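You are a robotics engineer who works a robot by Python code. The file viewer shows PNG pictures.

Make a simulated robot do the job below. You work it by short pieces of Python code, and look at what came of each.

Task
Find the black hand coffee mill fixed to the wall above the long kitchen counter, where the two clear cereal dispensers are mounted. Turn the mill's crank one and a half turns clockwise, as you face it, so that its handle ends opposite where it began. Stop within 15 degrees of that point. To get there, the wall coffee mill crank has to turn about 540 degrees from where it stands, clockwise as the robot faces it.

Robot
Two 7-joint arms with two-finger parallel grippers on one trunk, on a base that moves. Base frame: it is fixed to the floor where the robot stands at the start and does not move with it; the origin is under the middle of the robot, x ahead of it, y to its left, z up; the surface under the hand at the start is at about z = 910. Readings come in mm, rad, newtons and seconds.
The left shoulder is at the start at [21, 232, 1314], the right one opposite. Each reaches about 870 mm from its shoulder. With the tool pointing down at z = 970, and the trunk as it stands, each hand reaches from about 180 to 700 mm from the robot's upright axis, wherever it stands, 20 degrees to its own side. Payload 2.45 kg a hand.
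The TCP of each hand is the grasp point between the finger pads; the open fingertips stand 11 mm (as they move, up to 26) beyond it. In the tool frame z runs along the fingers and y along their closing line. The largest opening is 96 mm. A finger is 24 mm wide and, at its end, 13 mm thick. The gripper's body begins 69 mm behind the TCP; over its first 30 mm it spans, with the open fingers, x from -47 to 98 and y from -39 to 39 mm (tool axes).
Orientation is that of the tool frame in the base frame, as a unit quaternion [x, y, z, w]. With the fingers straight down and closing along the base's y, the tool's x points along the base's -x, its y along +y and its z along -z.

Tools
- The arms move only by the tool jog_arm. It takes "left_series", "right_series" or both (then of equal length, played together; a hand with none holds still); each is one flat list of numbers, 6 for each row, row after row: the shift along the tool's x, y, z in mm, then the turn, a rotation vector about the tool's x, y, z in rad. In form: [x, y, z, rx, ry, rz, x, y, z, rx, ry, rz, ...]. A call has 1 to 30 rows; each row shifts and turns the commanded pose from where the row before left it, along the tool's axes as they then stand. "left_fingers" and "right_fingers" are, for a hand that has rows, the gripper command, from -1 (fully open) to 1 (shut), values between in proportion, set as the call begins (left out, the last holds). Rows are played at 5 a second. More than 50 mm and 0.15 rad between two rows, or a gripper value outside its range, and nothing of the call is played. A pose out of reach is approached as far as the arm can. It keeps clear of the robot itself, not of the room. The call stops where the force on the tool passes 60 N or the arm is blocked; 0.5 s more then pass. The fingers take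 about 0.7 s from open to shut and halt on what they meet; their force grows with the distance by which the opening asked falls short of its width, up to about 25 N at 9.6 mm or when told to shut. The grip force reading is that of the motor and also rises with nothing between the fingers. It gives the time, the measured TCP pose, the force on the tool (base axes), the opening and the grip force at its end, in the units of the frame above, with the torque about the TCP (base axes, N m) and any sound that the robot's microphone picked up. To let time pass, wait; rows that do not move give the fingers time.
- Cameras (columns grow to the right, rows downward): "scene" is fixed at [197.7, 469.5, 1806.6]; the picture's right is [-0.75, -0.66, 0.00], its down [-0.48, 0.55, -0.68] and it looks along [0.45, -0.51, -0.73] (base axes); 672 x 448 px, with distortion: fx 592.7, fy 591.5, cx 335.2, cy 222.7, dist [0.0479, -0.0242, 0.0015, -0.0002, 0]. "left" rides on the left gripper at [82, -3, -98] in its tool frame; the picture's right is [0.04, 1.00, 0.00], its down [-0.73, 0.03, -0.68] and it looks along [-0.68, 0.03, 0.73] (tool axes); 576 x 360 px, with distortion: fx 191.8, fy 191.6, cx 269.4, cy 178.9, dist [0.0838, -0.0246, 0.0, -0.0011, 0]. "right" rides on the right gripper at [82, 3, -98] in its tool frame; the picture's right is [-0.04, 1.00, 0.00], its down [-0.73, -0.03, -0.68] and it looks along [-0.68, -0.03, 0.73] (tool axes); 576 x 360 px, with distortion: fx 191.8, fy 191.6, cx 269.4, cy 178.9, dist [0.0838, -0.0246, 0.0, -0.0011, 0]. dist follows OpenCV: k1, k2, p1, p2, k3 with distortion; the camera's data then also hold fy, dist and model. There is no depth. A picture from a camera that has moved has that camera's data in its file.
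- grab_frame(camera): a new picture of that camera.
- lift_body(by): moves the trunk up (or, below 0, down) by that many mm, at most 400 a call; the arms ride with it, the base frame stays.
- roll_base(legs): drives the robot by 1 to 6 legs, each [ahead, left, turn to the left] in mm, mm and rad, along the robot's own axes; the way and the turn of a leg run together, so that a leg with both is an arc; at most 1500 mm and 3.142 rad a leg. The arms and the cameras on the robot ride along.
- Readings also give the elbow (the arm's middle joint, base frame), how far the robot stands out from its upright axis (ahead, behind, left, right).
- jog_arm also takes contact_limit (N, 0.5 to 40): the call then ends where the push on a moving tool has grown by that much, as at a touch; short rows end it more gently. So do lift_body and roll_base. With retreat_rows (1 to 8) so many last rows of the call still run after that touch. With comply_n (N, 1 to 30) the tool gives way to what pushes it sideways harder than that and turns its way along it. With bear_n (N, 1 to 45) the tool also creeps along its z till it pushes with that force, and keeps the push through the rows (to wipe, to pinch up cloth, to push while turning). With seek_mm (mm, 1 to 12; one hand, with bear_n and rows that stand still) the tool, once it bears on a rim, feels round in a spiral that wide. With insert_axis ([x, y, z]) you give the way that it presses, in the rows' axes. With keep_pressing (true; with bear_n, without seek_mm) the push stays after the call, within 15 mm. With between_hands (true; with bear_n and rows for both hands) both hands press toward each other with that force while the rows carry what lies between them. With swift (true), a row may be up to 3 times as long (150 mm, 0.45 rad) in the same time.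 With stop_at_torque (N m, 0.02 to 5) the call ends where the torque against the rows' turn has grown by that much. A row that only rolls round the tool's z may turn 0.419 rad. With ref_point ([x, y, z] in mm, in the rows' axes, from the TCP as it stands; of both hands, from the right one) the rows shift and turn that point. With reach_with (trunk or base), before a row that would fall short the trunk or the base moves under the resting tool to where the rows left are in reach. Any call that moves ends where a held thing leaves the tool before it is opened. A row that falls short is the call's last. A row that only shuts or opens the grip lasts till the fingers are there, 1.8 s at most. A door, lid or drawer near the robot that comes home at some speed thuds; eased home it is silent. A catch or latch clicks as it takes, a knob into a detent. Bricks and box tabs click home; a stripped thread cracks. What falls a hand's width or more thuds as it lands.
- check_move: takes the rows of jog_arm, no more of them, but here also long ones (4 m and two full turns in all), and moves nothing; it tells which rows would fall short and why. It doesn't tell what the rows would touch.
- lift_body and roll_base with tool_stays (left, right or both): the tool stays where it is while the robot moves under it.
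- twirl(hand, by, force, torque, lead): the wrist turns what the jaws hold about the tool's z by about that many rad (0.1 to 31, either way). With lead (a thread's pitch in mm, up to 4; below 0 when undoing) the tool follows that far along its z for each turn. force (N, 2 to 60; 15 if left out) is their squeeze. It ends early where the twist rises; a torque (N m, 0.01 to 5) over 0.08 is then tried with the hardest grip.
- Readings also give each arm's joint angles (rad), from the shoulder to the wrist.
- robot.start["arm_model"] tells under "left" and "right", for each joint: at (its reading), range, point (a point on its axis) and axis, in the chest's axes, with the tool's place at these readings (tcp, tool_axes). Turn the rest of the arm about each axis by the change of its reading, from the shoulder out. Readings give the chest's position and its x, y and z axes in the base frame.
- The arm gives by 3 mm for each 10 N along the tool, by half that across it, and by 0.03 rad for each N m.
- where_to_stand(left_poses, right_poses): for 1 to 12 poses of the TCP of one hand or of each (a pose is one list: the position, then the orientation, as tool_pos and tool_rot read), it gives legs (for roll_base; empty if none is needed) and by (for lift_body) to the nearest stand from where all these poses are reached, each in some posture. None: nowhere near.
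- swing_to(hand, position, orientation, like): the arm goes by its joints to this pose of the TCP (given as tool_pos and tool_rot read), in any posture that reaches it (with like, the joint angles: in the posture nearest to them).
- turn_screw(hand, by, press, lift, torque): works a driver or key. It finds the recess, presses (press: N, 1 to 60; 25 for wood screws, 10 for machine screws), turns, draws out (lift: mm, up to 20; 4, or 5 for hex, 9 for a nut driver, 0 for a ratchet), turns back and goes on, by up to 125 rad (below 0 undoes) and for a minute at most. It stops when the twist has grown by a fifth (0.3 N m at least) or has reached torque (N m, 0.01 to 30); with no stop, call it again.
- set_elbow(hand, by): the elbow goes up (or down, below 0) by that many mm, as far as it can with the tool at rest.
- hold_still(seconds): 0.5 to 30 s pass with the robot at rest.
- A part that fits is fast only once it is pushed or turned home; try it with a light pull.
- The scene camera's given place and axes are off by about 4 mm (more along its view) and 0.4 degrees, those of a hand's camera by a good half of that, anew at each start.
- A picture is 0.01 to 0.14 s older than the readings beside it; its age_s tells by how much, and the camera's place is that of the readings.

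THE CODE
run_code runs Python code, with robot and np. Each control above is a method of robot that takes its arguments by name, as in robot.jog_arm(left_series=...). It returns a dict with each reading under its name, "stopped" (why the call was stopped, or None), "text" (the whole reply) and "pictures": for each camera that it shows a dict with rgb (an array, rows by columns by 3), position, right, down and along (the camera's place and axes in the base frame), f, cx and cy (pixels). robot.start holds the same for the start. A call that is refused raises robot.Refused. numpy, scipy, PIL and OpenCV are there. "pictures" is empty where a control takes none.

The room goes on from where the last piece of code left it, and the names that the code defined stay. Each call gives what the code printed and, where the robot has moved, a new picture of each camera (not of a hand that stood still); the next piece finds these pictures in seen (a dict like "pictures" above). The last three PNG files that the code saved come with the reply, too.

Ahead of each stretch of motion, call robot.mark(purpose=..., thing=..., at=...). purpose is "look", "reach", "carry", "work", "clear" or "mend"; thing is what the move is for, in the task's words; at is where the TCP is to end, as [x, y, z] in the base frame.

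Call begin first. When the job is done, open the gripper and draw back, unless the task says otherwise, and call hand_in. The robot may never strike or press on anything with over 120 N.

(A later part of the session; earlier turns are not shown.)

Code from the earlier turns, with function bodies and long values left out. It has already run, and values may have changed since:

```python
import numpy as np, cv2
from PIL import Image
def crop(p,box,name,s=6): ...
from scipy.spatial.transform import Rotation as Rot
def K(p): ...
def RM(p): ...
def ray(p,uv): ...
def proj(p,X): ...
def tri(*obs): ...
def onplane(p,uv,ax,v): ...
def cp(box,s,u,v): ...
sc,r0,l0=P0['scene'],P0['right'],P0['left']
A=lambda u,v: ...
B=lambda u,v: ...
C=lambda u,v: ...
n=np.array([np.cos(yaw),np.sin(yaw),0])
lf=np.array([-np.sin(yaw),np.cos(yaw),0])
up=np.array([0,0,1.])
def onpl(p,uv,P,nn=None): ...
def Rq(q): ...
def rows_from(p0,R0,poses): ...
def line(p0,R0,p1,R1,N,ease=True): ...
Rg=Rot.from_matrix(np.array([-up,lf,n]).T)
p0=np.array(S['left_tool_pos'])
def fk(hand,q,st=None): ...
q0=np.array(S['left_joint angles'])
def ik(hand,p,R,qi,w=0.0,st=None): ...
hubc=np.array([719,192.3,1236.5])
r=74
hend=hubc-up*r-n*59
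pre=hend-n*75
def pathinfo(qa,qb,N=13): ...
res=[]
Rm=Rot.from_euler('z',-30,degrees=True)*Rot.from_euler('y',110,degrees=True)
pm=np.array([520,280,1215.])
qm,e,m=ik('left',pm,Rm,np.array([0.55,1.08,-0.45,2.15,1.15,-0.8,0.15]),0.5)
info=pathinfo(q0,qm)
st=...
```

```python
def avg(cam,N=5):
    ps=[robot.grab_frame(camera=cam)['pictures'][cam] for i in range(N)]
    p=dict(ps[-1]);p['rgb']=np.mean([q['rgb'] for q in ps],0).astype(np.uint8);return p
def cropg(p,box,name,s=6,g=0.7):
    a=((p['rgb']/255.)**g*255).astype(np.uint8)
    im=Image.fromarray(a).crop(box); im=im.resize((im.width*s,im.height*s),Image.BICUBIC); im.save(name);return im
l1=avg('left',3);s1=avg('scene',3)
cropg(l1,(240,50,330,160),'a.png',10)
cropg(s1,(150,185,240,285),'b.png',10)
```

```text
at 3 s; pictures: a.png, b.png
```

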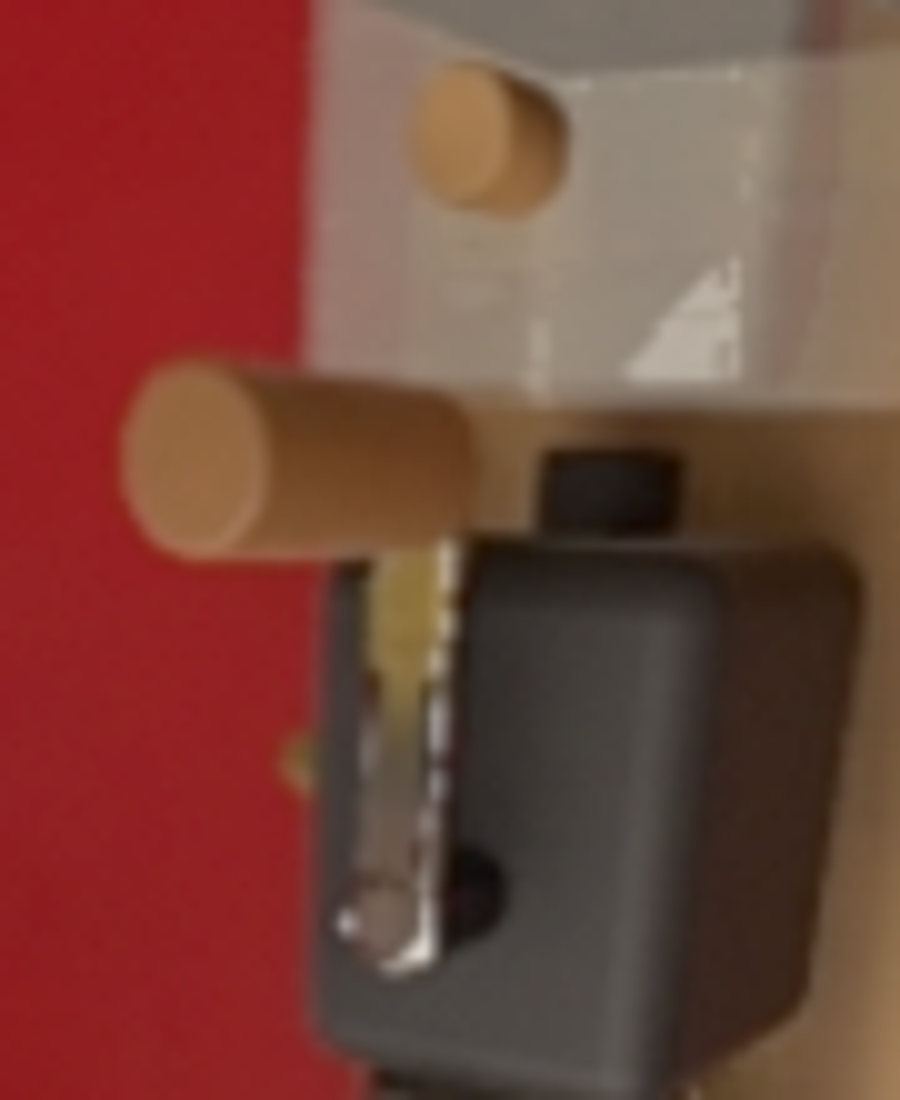

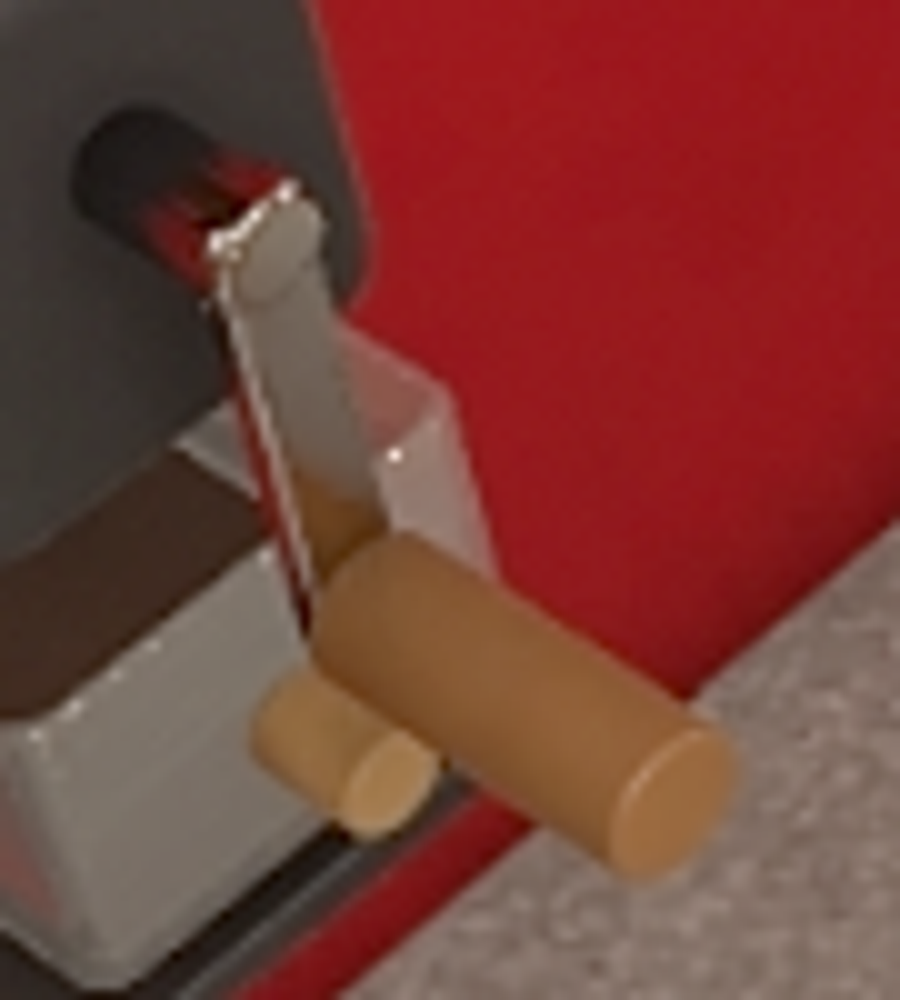

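```python
L1=lambda u,v:cp((240,50),10,u,v);S1=lambda u,v:cp((150,185),10,u,v)
ob={'end':[(l1,L1(196,460)),(s1,S1(674,804))],'hub':[(l1,L1(381,918)),(s1,S1(277,248))],'base':[(l1,L1(410,466)),(s1,S1(377,607))],'knob':[(l1,L1(459,134)),(s1,S1(389,783))]}
T={k:tri(*v) for k,v in ob.items()}
for k in T: print(k,T[k])
hend=T['end'][0];hubc=T['hub'][0];d=hend-hubc;print('n,left,up',d@n,d@lf,d@up)
r=np.hypot(d@lf,d@up)
pre=hend-n*50
p1=np.array(st['left_tool_pos']);R1=Rq(st['left_tool_rot'])
poses=line(p1,R1,pre,Rg,7)+[(hend+n*20,Rg)]
for a in np.radians(np.arange(30,541,30)):
    poses.append((hubc+n*(d@n+20)+r*(-up*np.cos(a)+lf*np.sin(a)),Rg))
print(robot.check_move(left_series=rows_from(p1,R1,poses))['text'])
```

```text
end (array([ 654.6,  189.3, 1168.9]), [1.7, 1.7])
hub (array([ 715.5,  191.3, 1239.3]), [2.0, 2.0])
base (array([ 714.1,  192.4, 1168. ]), [1.9, 1.9])
knob (array([ 722.2,  193.6, 1123.2]), [2.1, 2.1])
n,left,up -60.90525321733814 1.8330658831364495 -70.39999999999986
every row is in reach
at 3 s; pictures: scene
```

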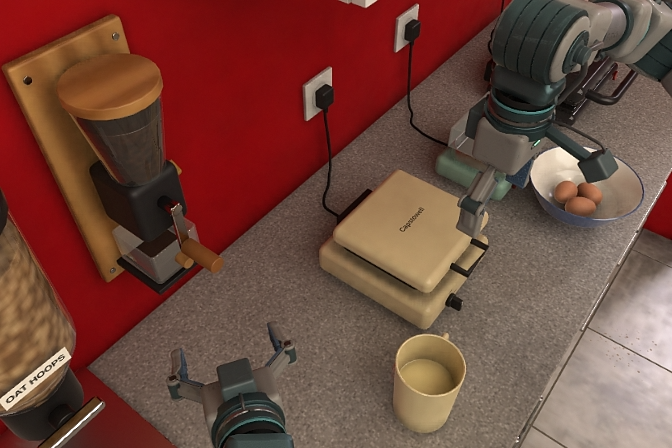

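```python
robot.mark(purpose="reach",thing="wall coffee mill crank handle",at=[float(v) for v in pre])
st=robot.jog_arm(left_series=rows_from(p1,R1,line(p1,R1,pre,Rg,7)),left_fingers=-0.15)
print(st['text']);print(pre,Rg.as_quat())
l2=avg('left',3)
print(proj(l2,[hend,hubc]))
cropg(l2,(220,100,320,220),'a.png',9)
```

```text
t: 6.0
left_tool_pos: [604.0, 185.6, 1165.5]
left_tool_rot: [-0.02, 0.708, 0.022, 0.705]
left_contact_force: [0.8, -0.5, 0.0]
left_ft_torque: [-0.02, -0.01, -0.02]
left_finger_gap: 55.2
left_grip_force: 0.0
left_joint angles: [0.396, 0.375, -0.494, 2.014, -0.475, -0.918, 0.84]
left_elbow: [168.5, 346.7, 1025.1]
right_tool_pos: [382.5, -25.9, 1309.6]
right_tool_rot: [0.001, 1.0, 0.0, -0.001]
right_contact_force: [0.1, -0.2, -0.2]
right_ft_torque: [-0.01, -0.01, 0.01]
right_finger_gap: 95.9
right_grip_force: 0.2
right_joint angles: [1.845, 0.354, -1.269, 1.794, -1.222, 1.885, -1.604]
right_elbow: [340.3, -321.7, 1412.3]
left joints allow a turn about the tool's z of: [5.411, -2.094]
trunk travel left (down, up): [-481.0, 86.0]
robot x, y, heading: [0.8, -0.9, 0.001]
stands out: [631.0, 276.0, 419.0, 389.0]
chest position: [5.3, 0.5, 1311.6]
chest axes: [[1.0, -0.0001, -0.0071], [0.0001, 1.0, -0.0007], [0.0071, 0.0007, 1.0]]
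[ 604.69893061  186.15623263 1168.9       ] [-0.0222408   0.70675692  0.0222408   0.70675692]
[[269.04417405 134.03007942]
 [265.98976533 157.97731135]]
at 6 s; pictures: scene, left, a.png
```

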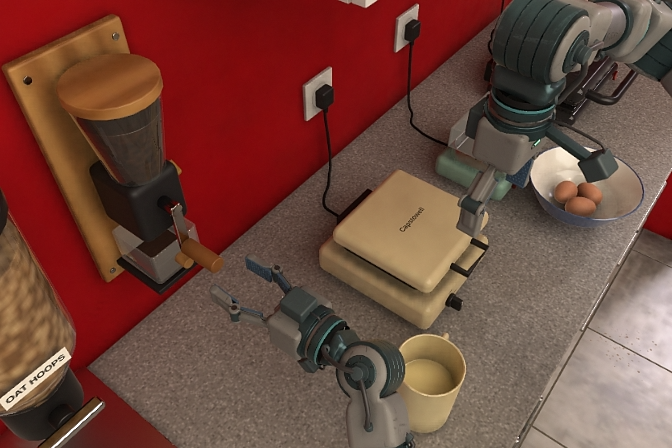

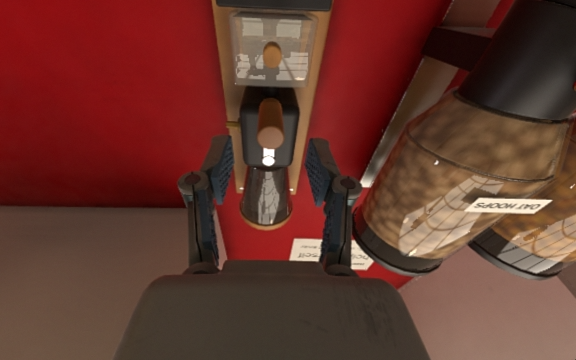

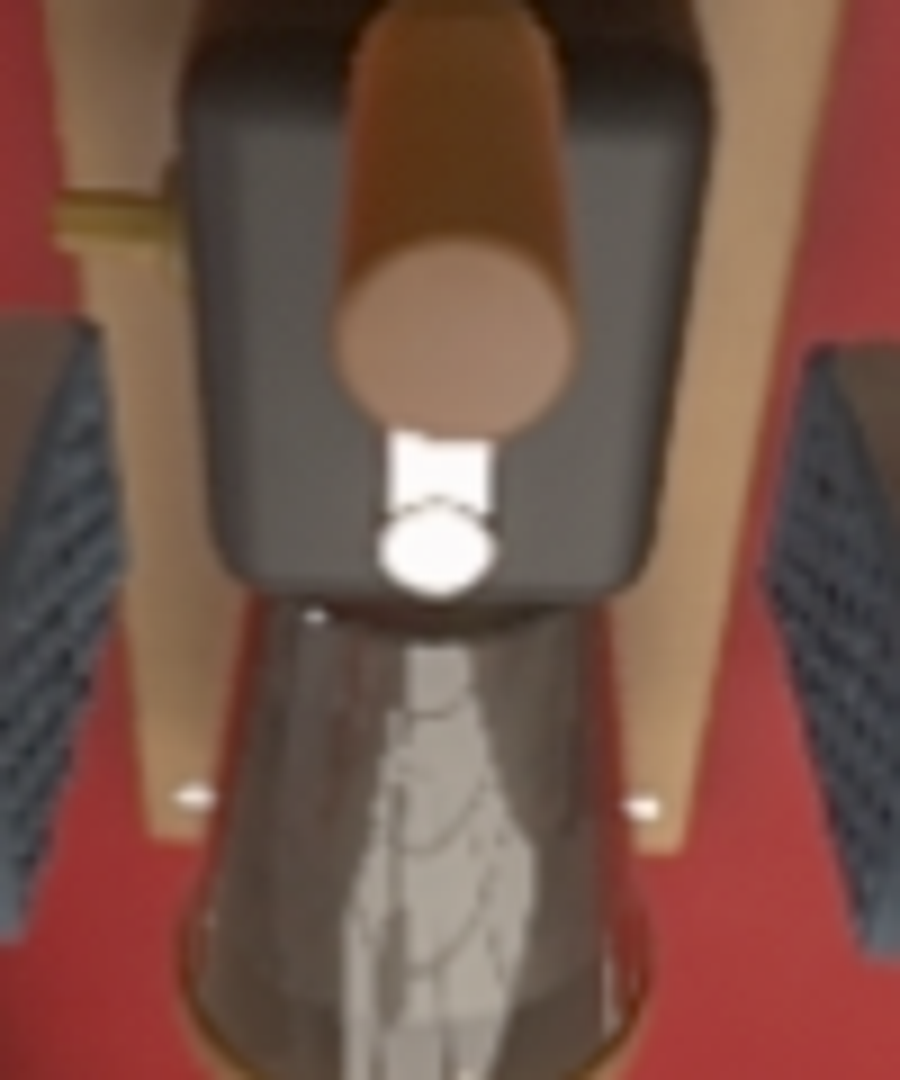

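```python
L2=lambda u,v:cp((220,100),9,u,v)
ob['end'].append((l2,L2(456,342)));ob['hub'].append((l2,L2(438,550)));ob['knob'].append((l2,(272.3,60.5)))
for k in ('end','hub','knob'): print(k,tri(*ob[k]),tri(ob[k][0],ob[k][2]),tri(ob[k][1],ob[k][2]))
print({a:b for a,b in l2.items() if a!='rgb'})
f=robot.grab_frame(camera='left');print(f['text'])
cropg(l2,(280,225,390,280),'a.png',9,1).rotate(180).save('a.png')
pt=np.array(st['left_tool_pos']);Rt=Rq(st['left_tool_rot'])
print(proj(l2,[pt+Rt.apply([12,s*27.6,22]) for s in (-1,1)]))
cropg(l2,(190,120,350,220),'b.png',7)
```

```text
end (array([ 653. ,  190.2, 1170.2]), [2.0, 1.9, 1.0]) (array([ 649.6,  190.2, 1169.1]), [0.3, 0.3]) (array([ 653.8,  191.1, 1171.5]), [0.8, 0.8])
hub (array([ 713. ,  193. , 1240.5]), [3.0, 2.1, 1.7]) (array([ 706.7,  193.6, 1237.4]), [0.3, 0.3]) (array([ 713.6,  194.4, 1242.4]), [0.1, 0.1])
knob (array([ 718.6,  195.1, 1126.5]), [3.3, 2.5, 2.3]) (array([ 712. ,  195.1, 1126. ]), [1.6, 1.6]) (array([ 719.4,  196.1, 1128.4]), [1.4, 1.4])
{'position': array([ 507.4,  177.6, 1085.3]), 'right': array([-0.0603,  0.9975, -0.0369]), 'down': array([-0.678 , -0.0138,  0.7349]), 'along': array([0.7326, 0.0694, 0.6772]), 'f': 191.8, 'cx': 269.4, 'cy': 178.9, 'fy': 191.6, 'dist': array([ 0.0838, -0.0246,  0.    , -0.0011,  0.    ]), 'model': 'radial', 'age_s': 0.025}
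taken
[[228.70721928 133.48091006]
 [308.52335229 136.34504124]]
at 6 s; pictures: a.png, b.png
```

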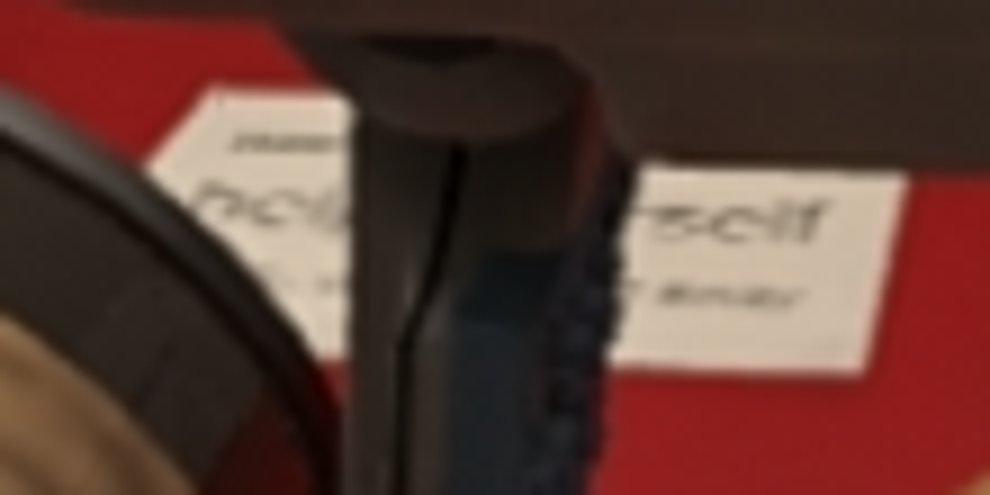

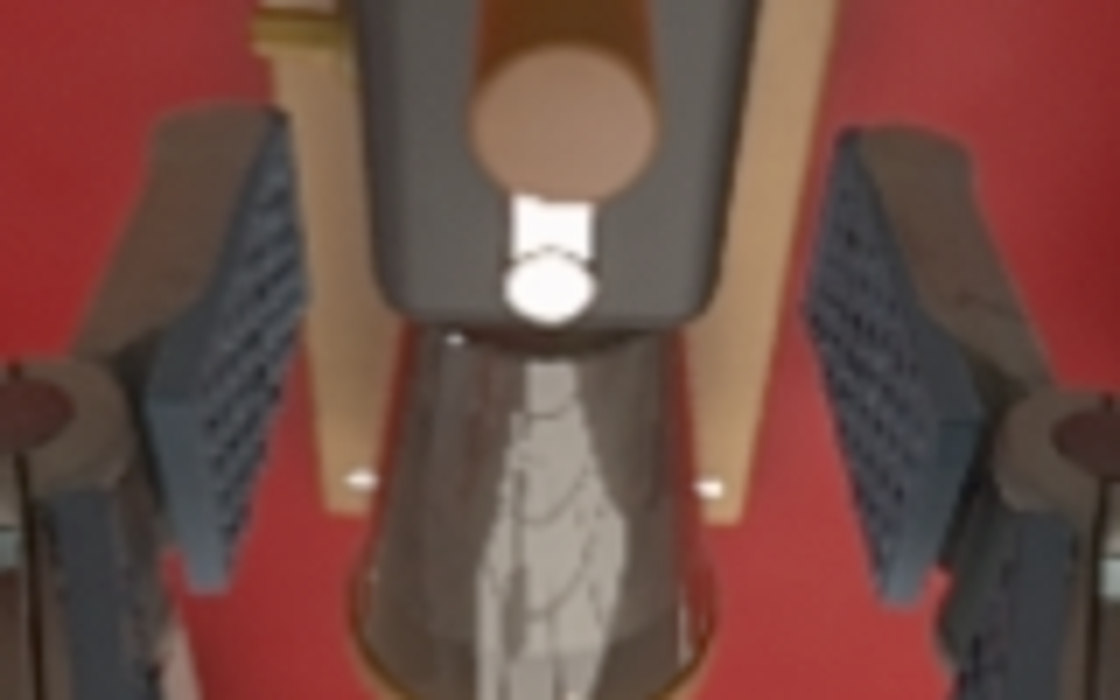

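```python
hend=np.array([652,189.2,1169.7]);g=hend+n*18
pt=np.array(st['left_tool_pos']);Rt=Rq(st['left_tool_rot'])
robot.mark(purpose="reach",thing="wall coffee mill crank handle",at=[float(v) for v in g])
st=robot.jog_arm(left_series=rows_from(pt,Rt,line(pt,Rt,g,Rg,5)))
def brief(st): print(st['t'],st['stopped'],st['left_tool_pos'],st['left_tool_rot'],'F',st['left_contact_force'],'T',st['left_ft_torque'],'gap',st['left_finger_gap'],st['left_grip_force'])
brief(st);print(g)
if st['stopped'] is None and np.linalg.norm(st['left_contact_force'])<4 and np.linalg.norm(np.array(st['left_tool_pos'])-g)<4:
    st=robot.jog_arm(left_series=[0]*6,left_fingers=1)
    print(st['text'])
l3=avg('left',3)
cropg(l3,(200,100,340,240),'a.png',7)
```

```text
7.6 None [671.4, 191.3, 1171.3] [-0.023, 0.706, 0.019, 0.708] F [0.6, 0.7, -0.9] T [0.02, -0.02, 0.01] gap 55.2 0.1
[ 669.96438498  190.33175625 1169.7       ]
t: 8.3
left_tool_pos: [670.5, 190.3, 1171.3]
left_tool_rot: [-0.022, 0.704, 0.019, 0.709]
left_contact_force: [0.1, -1.3, 0.7]
left_mean force: [0.21, -0.46, -0.12]
left_ft_torque: [-0.06, 0.01, -0.12]
left_finger_gap: 24.0
left_grip_force: 24.8
left_joint angles: [0.536, 0.33, -0.49, 1.777, -0.454, -0.801, 0.864]
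left_elbow: [209.3, 329.8, 1042.4]
right_tool_pos: [382.8, -26.6, 1309.6]
right_tool_rot: [0.001, 1.0, 0.0, -0.001]
right_contact_force: [0.0, -0.6, -0.1]
right_mean force: [-0.17, 0.43, -0.07]
right_ft_torque: [0.01, 0.0, -0.01]
right_finger_gap: 95.9
right_grip_force: 0.0
right_joint angles: [1.845, 0.354, -1.269, 1.796, -1.222, 1.885, -1.602]
right_elbow: [340.3, -321.7, 1412.3]
left joints allow a turn about the tool's z of: [5.411, -2.094]
trunk travel left (down, up): [-481.0, 86.0]
robot x, y, heading: [0.8, -0.9, 0.001]
stands out: [698.0, 276.0, 404.0, 389.0]
chest position: [6.0, 0.5, 1312.7]
chest axes: [[1.0, -0.0001, -0.0074], [0.0001, 1.0, -0.0004], [0.0074, 0.0004, 1.0]]
at 8 s; pictures: scene, left, a.png
```

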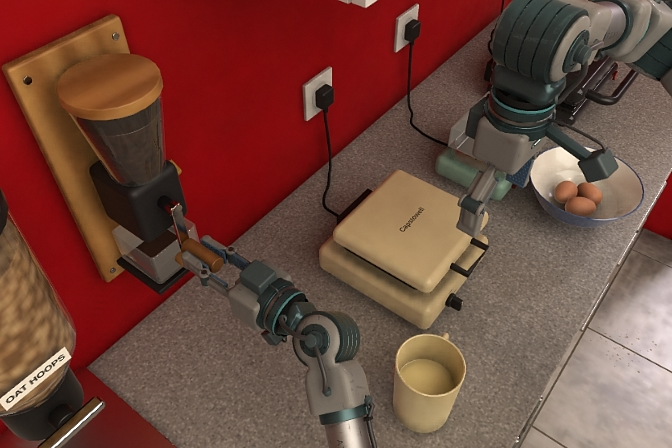

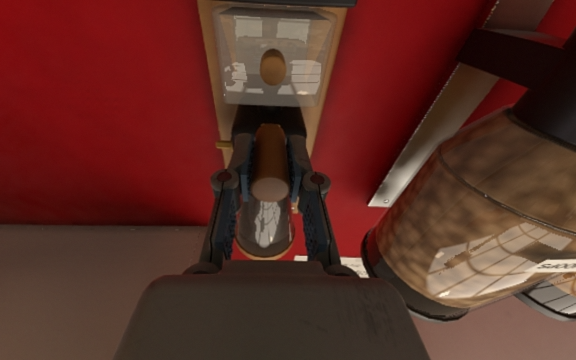

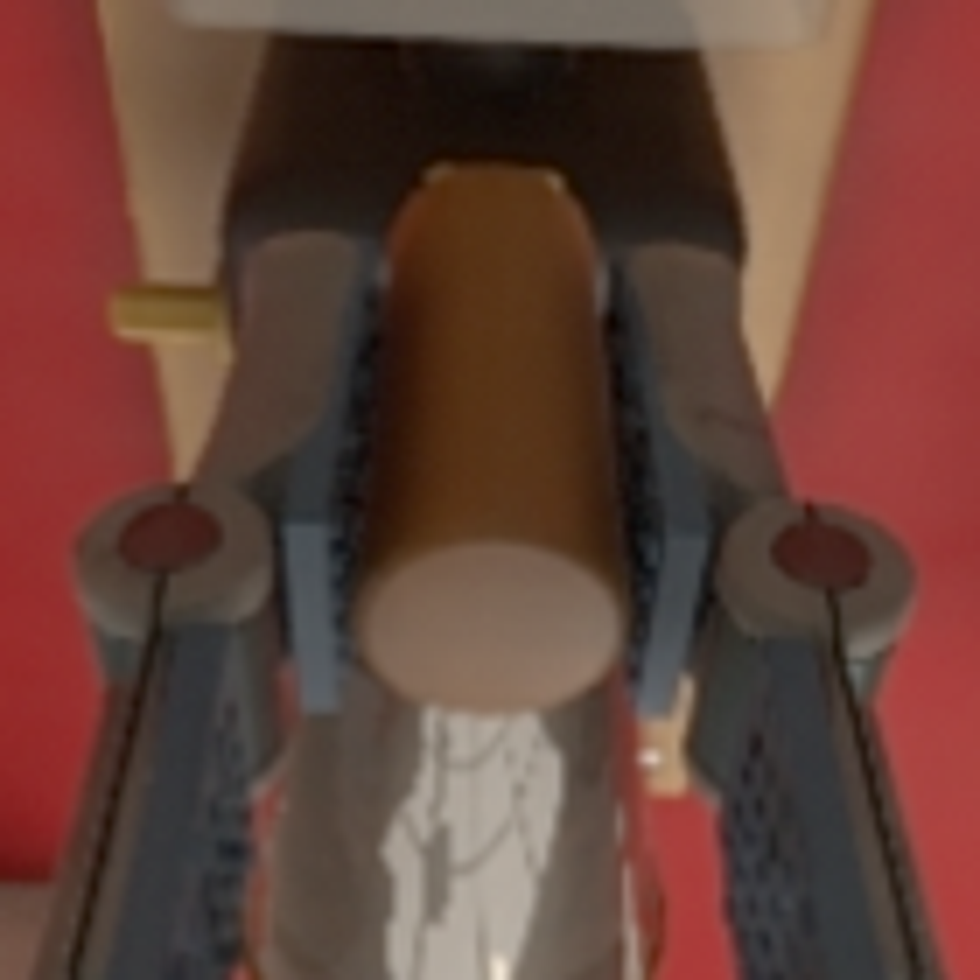

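```python
r=70.0;gp=np.array(st['left_tool_pos']);cen=gp+up*r
def circ(a): a=np.radians(a);return cen+r*(-up*np.cos(a)+lf*np.sin(a))
def ang(st):
    d=np.array(st['left_tool_pos'])-cen;a=np.arctan2(d@lf,-d@up)
    er=-up*np.cos(a)+lf*np.sin(a);et=up*np.sin(a)+lf*np.cos(a);F=np.array(st['left_contact_force'])
    print('angle',round(np.degrees(a)%360,1),'r',round(d@er,1),'n',round(d@n,1),'Fr,Ft,Fn',np.round([F@er,F@et,F@n],1))
Rc=Rq([-0.023,0.706,0.020,0.708])
def turn(a0,angs):
    s=robot.jog_arm(left_series=rows_from(circ(a0),Rc,[(circ(a),Rc) for a in angs]));brief(s);ang(s);return s
robot.mark(purpose="work",thing="wall coffee mill crank",at=[float(v) for v in circ(540)])
st=turn(0,[3,8,15,23,32,42,52,62,72,82,90])
print(st['text'])
cropg(avg('left',2),(200,100,340,240),'a.png',7)
cropg(avg('scene',2),(100,150,260,300),'b.png',6)
```

```text
10.8 None [666.6, 259.4, 1239.2] [-0.017, 0.709, 0.023, 0.705] F [-4.8, -4.7, -7.9] T [0.24, 0.26, 0.05] gap 23.7 25.1
angle 88.3 r 69.2 n 0.5 Fr,Ft,Fn [-4.1 -8.  -5.1]
t: 10.8
left_tool_pos: [666.6, 259.4, 1239.2]
left_tool_rot: [-0.017, 0.709, 0.023, 0.705]
left_contact_force: [-4.8, -4.7, -7.9]
left_ft_torque: [0.24, 0.26, 0.05]
left_finger_gap: 23.7
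left_grip_force: 25.1
left_joint angles: [0.635, 0.531, -0.442, 1.873, -0.154, -0.881, 0.766]
left_elbow: [223.2, 395.5, 1083.4]
right_tool_pos: [382.8, -26.9, 1309.6]
right_tool_rot: [0.001, 1.0, 0.001, -0.001]
right_contact_force: [0.4, 0.2, -0.7]
right_ft_torque: [-0.01, 0.0, 0.01]
right_finger_gap: 95.9
right_grip_force: 0.0
right_joint angles: [1.845, 0.354, -1.269, 1.796, -1.22, 1.885, -1.602]
right_elbow: [340.3, -321.7, 1412.3]
left joints allow a turn about the tool's z of: [5.236, -2.443]
trunk travel left (down, up): [-481.0, 86.0]
robot x, y, heading: [0.8, -0.9, 0.001]
stands out: [695.0, 276.0, 473.0, 390.0]
chest position: [6.7, 0.1, 1311.0]
chest axes: [[1.0, 0.0001, -0.0077], [-0.0001, 1.0, -0.0001], [0.0077, 0.0001, 1.0]]
at 11 s; pictures: scene, left, a.png, b.png
```

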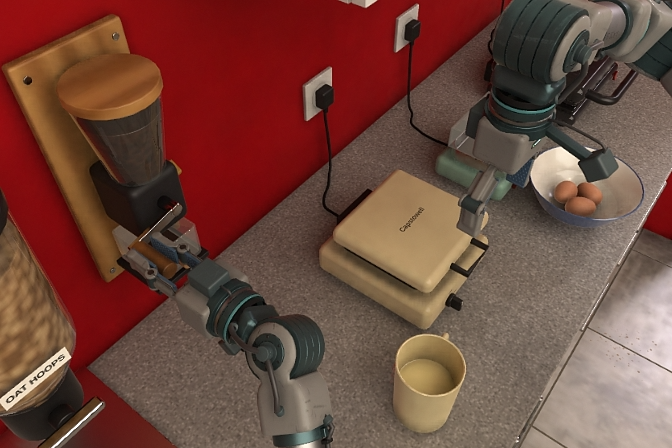

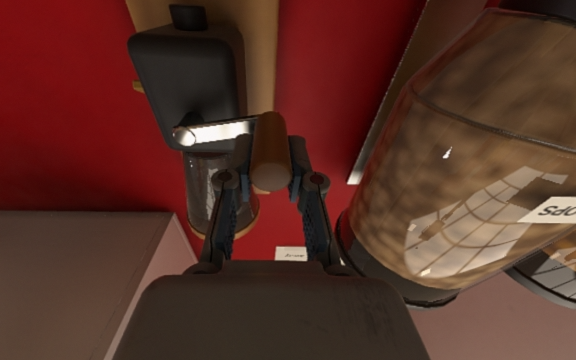

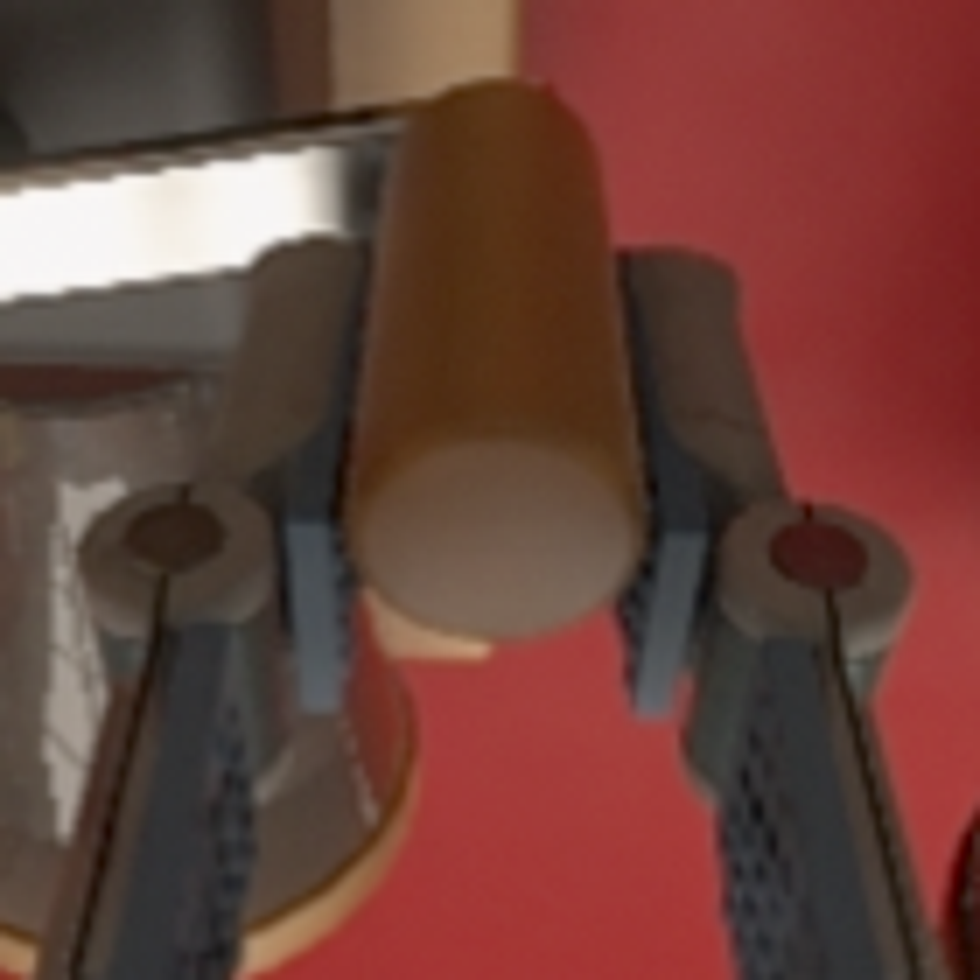

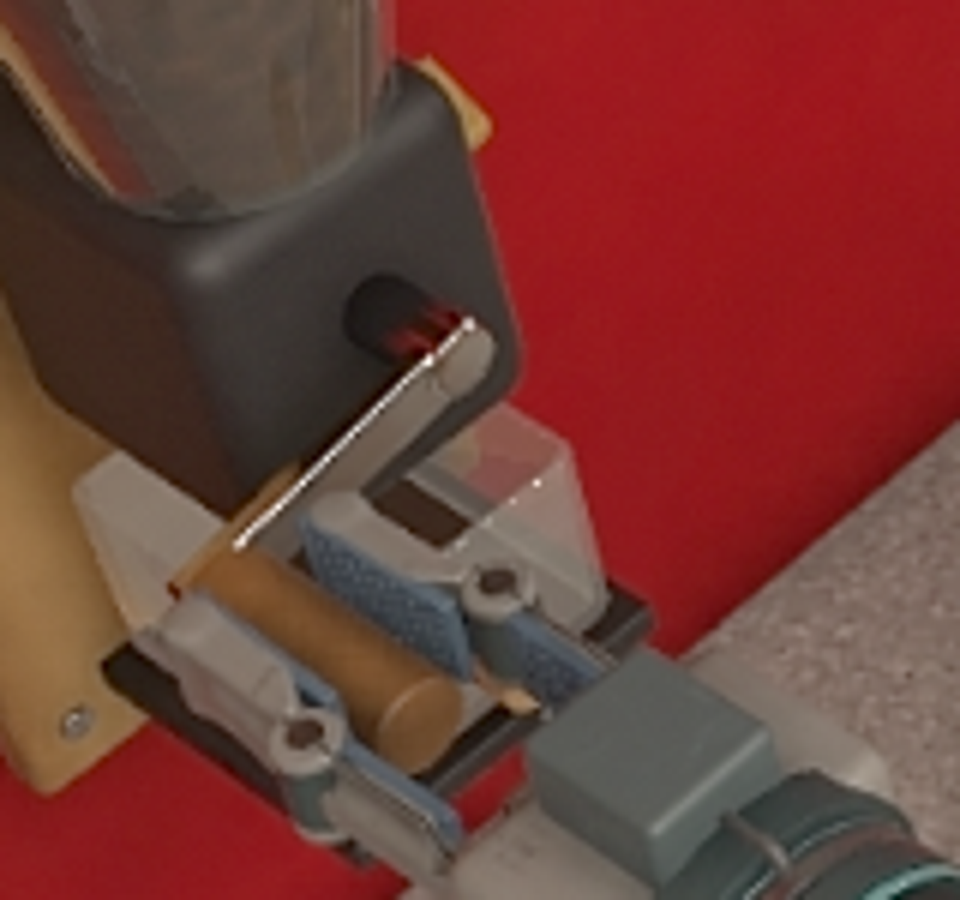

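```python
l4=avg('left',3);s4=avg('scene',3)
L3=lambda u,v:cp((200,100),7,u,v);S4=lambda u,v:cp((100,150),6,u,v)
pt=np.array(st['left_tool_pos']);Rt=Rq(st['left_tool_rot'])
e3=onpl(l3,L3(490,627),hend);e4=onpl(l4,L3(497,538),hend)
print('at grasp',e3.round(1),Rq([-0.022,0.704,0.019,0.709]).inv().apply(e3-gp).round(1))
print('now',e4.round(1),Rt.inv().apply(e4-pt).round(1))
print(tri((l4,L3(497,538)),(s4,S4(420,724))), tri((l3,L3(490,627)),ob['end'][0],ob['end'][2]))
hs=onpl(s1,S1(277,248),hend+n*60)
for uv in (S1(674,804),S4(420,724)):
    d=onpl(s1,uv,hend)-hs;print('scene angle',np.degrees(np.arctan2(d@lf,-d@up)).round(1),np.hypot(d@lf,d@up).round(1))
cropg(l4,(160,100,300,200),'a.png',8,1)
```

```text
at grasp [ 651.9  191.  1169.9] [  1.3   1.8 -18.6]
now [ 647.6  259.2 1228.4] [ 11.    0.7 -18.9]
(array([ 649.4,  260.1, 1229.7]), [0.8, 0.8]) (array([ 650.2,  190.3, 1169. ]), [0.8, 0.3, 0.7])
scene angle 1.0 70.3
scene angle 80.1 71.1
at 11 s; pictures: a.png
```

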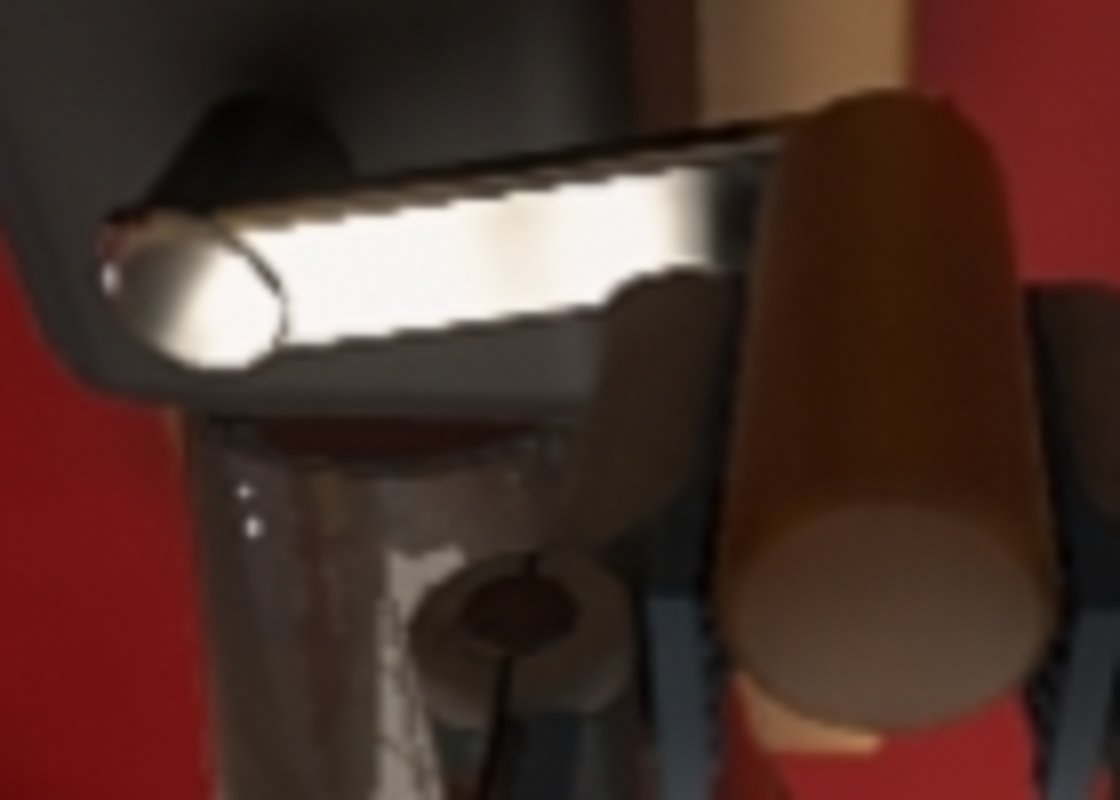

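```python
pcmd=circ(90)
cen=np.array([670.3,190.5,1240.3])
def Rpsi(ps): return Rg*Rot.from_euler('z',ps,degrees=True)
plan=[(circ(80),Rpsi(-90))]+[(circ(a),Rpsi(a-170)) for a in np.linspace(80,310,9)[1:]]+[(circ(310),Rpsi(p)) for p in (50,-40)]+[(circ(a),Rpsi(a-350)) for a in np.linspace(310,525,9)[1:]]
print(robot.check_move(left_series=rows_from(pcmd,Rc,plan))['text'])
print(robot.check_move(left_series=rows_from(pcmd,Rc,[(circ(130),Rpsi(95)),(circ(183),Rpsi(193)),(circ(183)-n*120,Rpsi(193))]))['text'])
```

```text
every row is in reach
every row is in reach
at 11 s; pictures: scene
```

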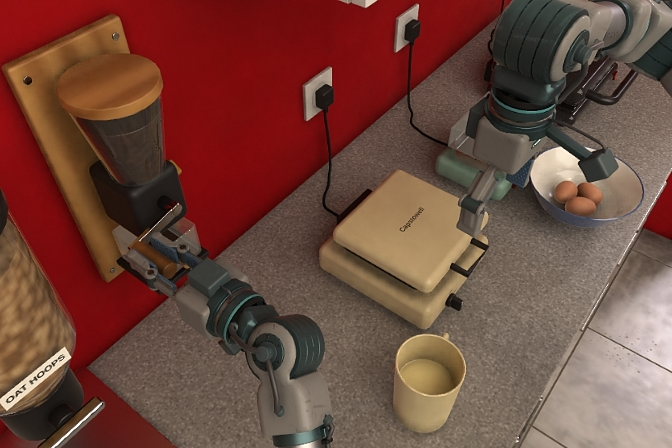

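```python
robot.mark(purpose="mend",thing="wall coffee mill crank handle",at=[float(v) for v in circ(80)])
rows=[0.]*6+rows_from(pcmd,Rc,[(circ(80),Rpsi(-8))])
for d in (18,23,23,18): rows+=[0,0,0,0,0,-float(np.radians(d))]
st=robot.jog_arm(left_series=rows,left_fingers=0.125);brief(st);ang(st);print(st['left_joint angles'],(Rpsi(-90).inv()*Rq(st['left_tool_rot'])).as_rotvec().round(3))
pcmd=circ(80);Rc=Rpsi(-90)
l5=avg('left',2);s5=avg('scene',2)
cropg(l5,(200,100,340,240),'a.png',7);cropg(s5,(100,150,260,300),'b.png',6)
```

```text
14.1 None [666.2, 258.5, 1229.7] [0.516, -0.485, 0.483, -0.516] F [-0.3, 0.6, 0.3] T [-0.05, 0.01, 0.01] gap 41.7 0.0
angle 81.2 r 68.9 n 0.2 Fr,Ft,Fn [ 0.6  0.4 -0.3]
[0.506, -0.035, 0.066, 1.868, -0.031, -0.792, 1.527] [-0.002 -0.001  0.002]
at 14 s; pictures: scene, left, a.png, b.png
```

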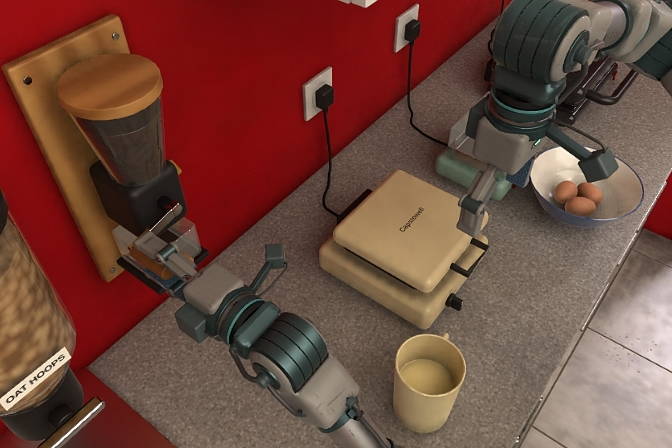

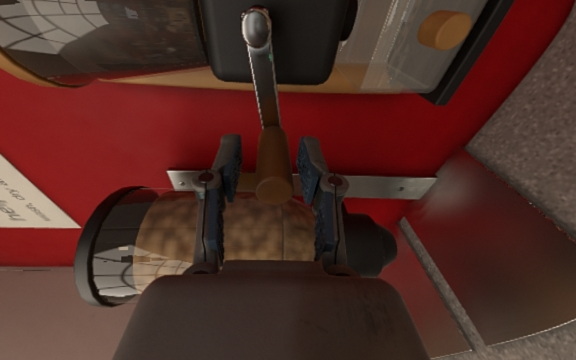

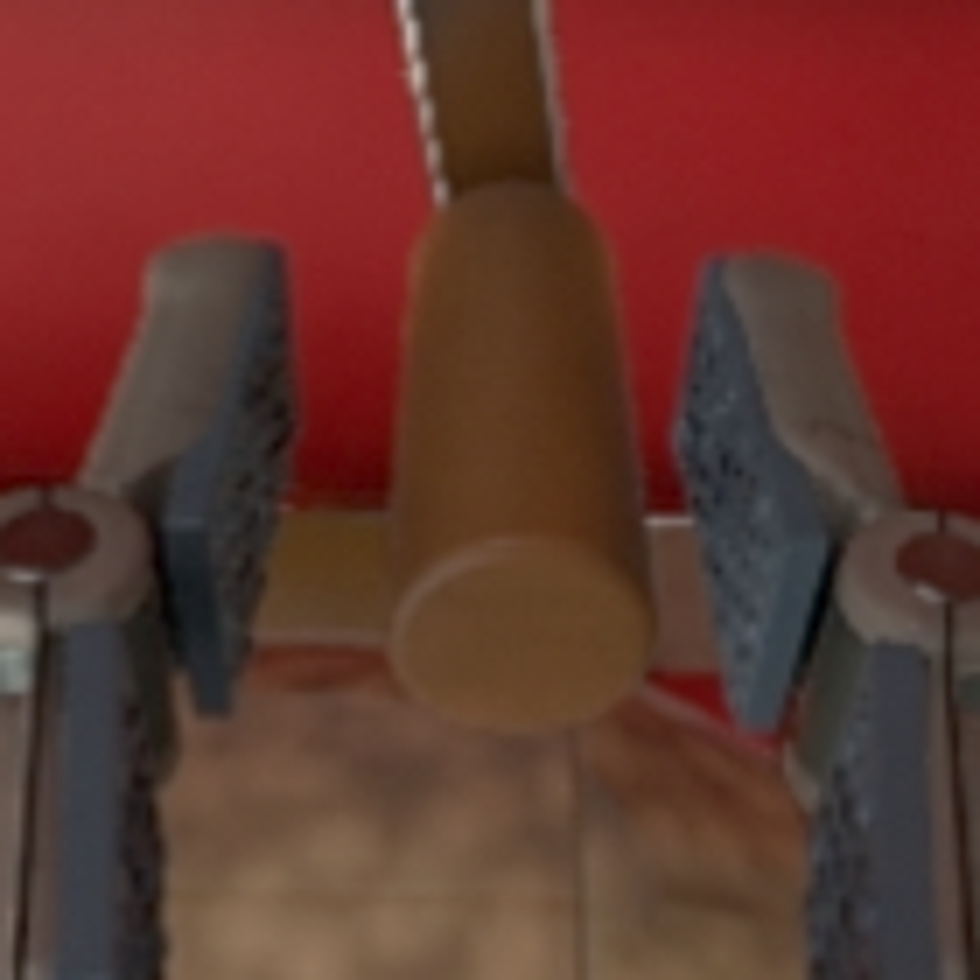

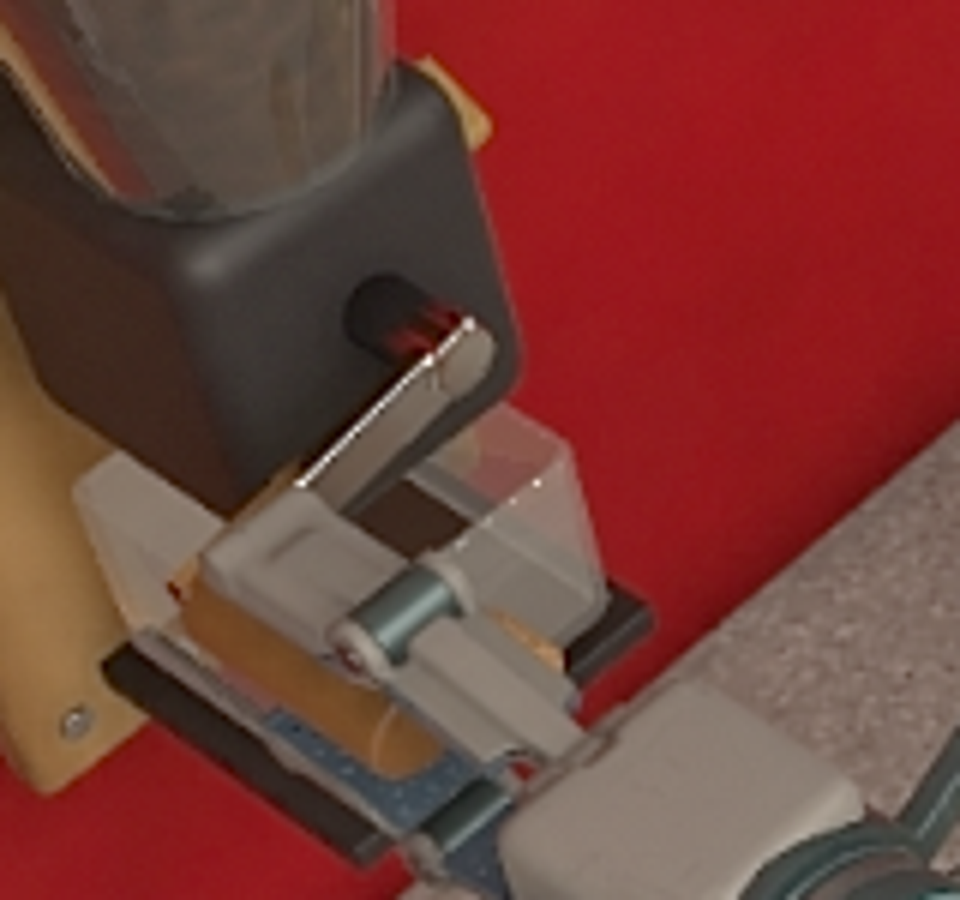

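```python
cen=np.array([670.3,189.6,1239.7])
def sweep(st,total,N):
    p=np.array(st['left_tool_pos']);R=Rq(st['left_tool_rot'])
    w=np.ones(N);w[0]=w[-1]=0.5;ds=np.cumsum(w)/w.sum()*np.radians(total)
    ps=[(cen+Rot.from_rotvec(n*d).apply(p-cen),Rot.from_rotvec(n*d)*R) for d in ds]
    return rows_from(p,R,ps),ps[-1]
rows,last=sweep(st,230,29)
robot.mark(purpose="work",thing="wall coffee mill crank",at=[float(v) for v in last[0]])
st=robot.jog_arm(left_series=[0.]*6+rows,left_fingers=1);brief(st);ang(st);print(st['text'],last[0])
l6=avg('left',2);s6=avg('scene',2)
cropg(l6,(200,100,340,240),'a.png',7);cropg(s6,(100,150,260,300),'b.png',6)
```

```text
20.8 None [673.4, 137.5, 1196.1] [0.653, 0.256, 0.678, 0.221] F [-2.1, 0.1, 6.1] T [0.27, -0.14, -0.04] gap 23.6 25.1
angle 309.9 r 68.0 n -0.2 Fr,Ft,Fn [-4.1 -4.5 -2.1]
t: 20.8
left_tool_pos: [673.4, 137.5, 1196.1]
left_tool_rot: [0.653, 0.256, 0.678, 0.221]
left_contact_force: [-2.1, 0.1, 6.1]
left_ft_torque: [0.27, -0.14, -0.04]
left_finger_gap: 23.6
left_grip_force: 25.1
left_joint angles: [1.251, 0.597, -1.492, 1.747, -0.321, -1.208, -0.815]
left_elbow: [309.2, 400.1, 1220.7]
right_tool_pos: [382.7, -26.2, 1310.1]
right_tool_rot: [0.001, 1.0, 0.0, 0.0]
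right_contact_force: [0.1, 0.8, 0.1]
right_ft_torque: [-0.02, 0.02, 0.03]
right_finger_gap: 95.9
right_grip_force: 0.0
right_joint angles: [1.845, 0.354, -1.269, 1.794, -1.222, 1.885, -1.604]
right_elbow: [340.3, -321.7, 1412.3]
left joints allow a turn about the tool's z of: [2.967, -4.538]
trunk travel left (down, up): [-481.0, 86.0]
robot x, y, heading: [0.8, -0.9, 0.001]
stands out: [700.0, 276.0, 468.0, 389.0]
chest position: [4.0, 0.2, 1312.7]
chest axes: [[1.0, 0.0, -0.0062], [0.0, 1.0, -0.0003], [0.0062, 0.0003, 1.0]] [ 673.81093807  137.69145922 1193.25436825]
at 21 s; pictures: scene, left, a.png, b.png
```

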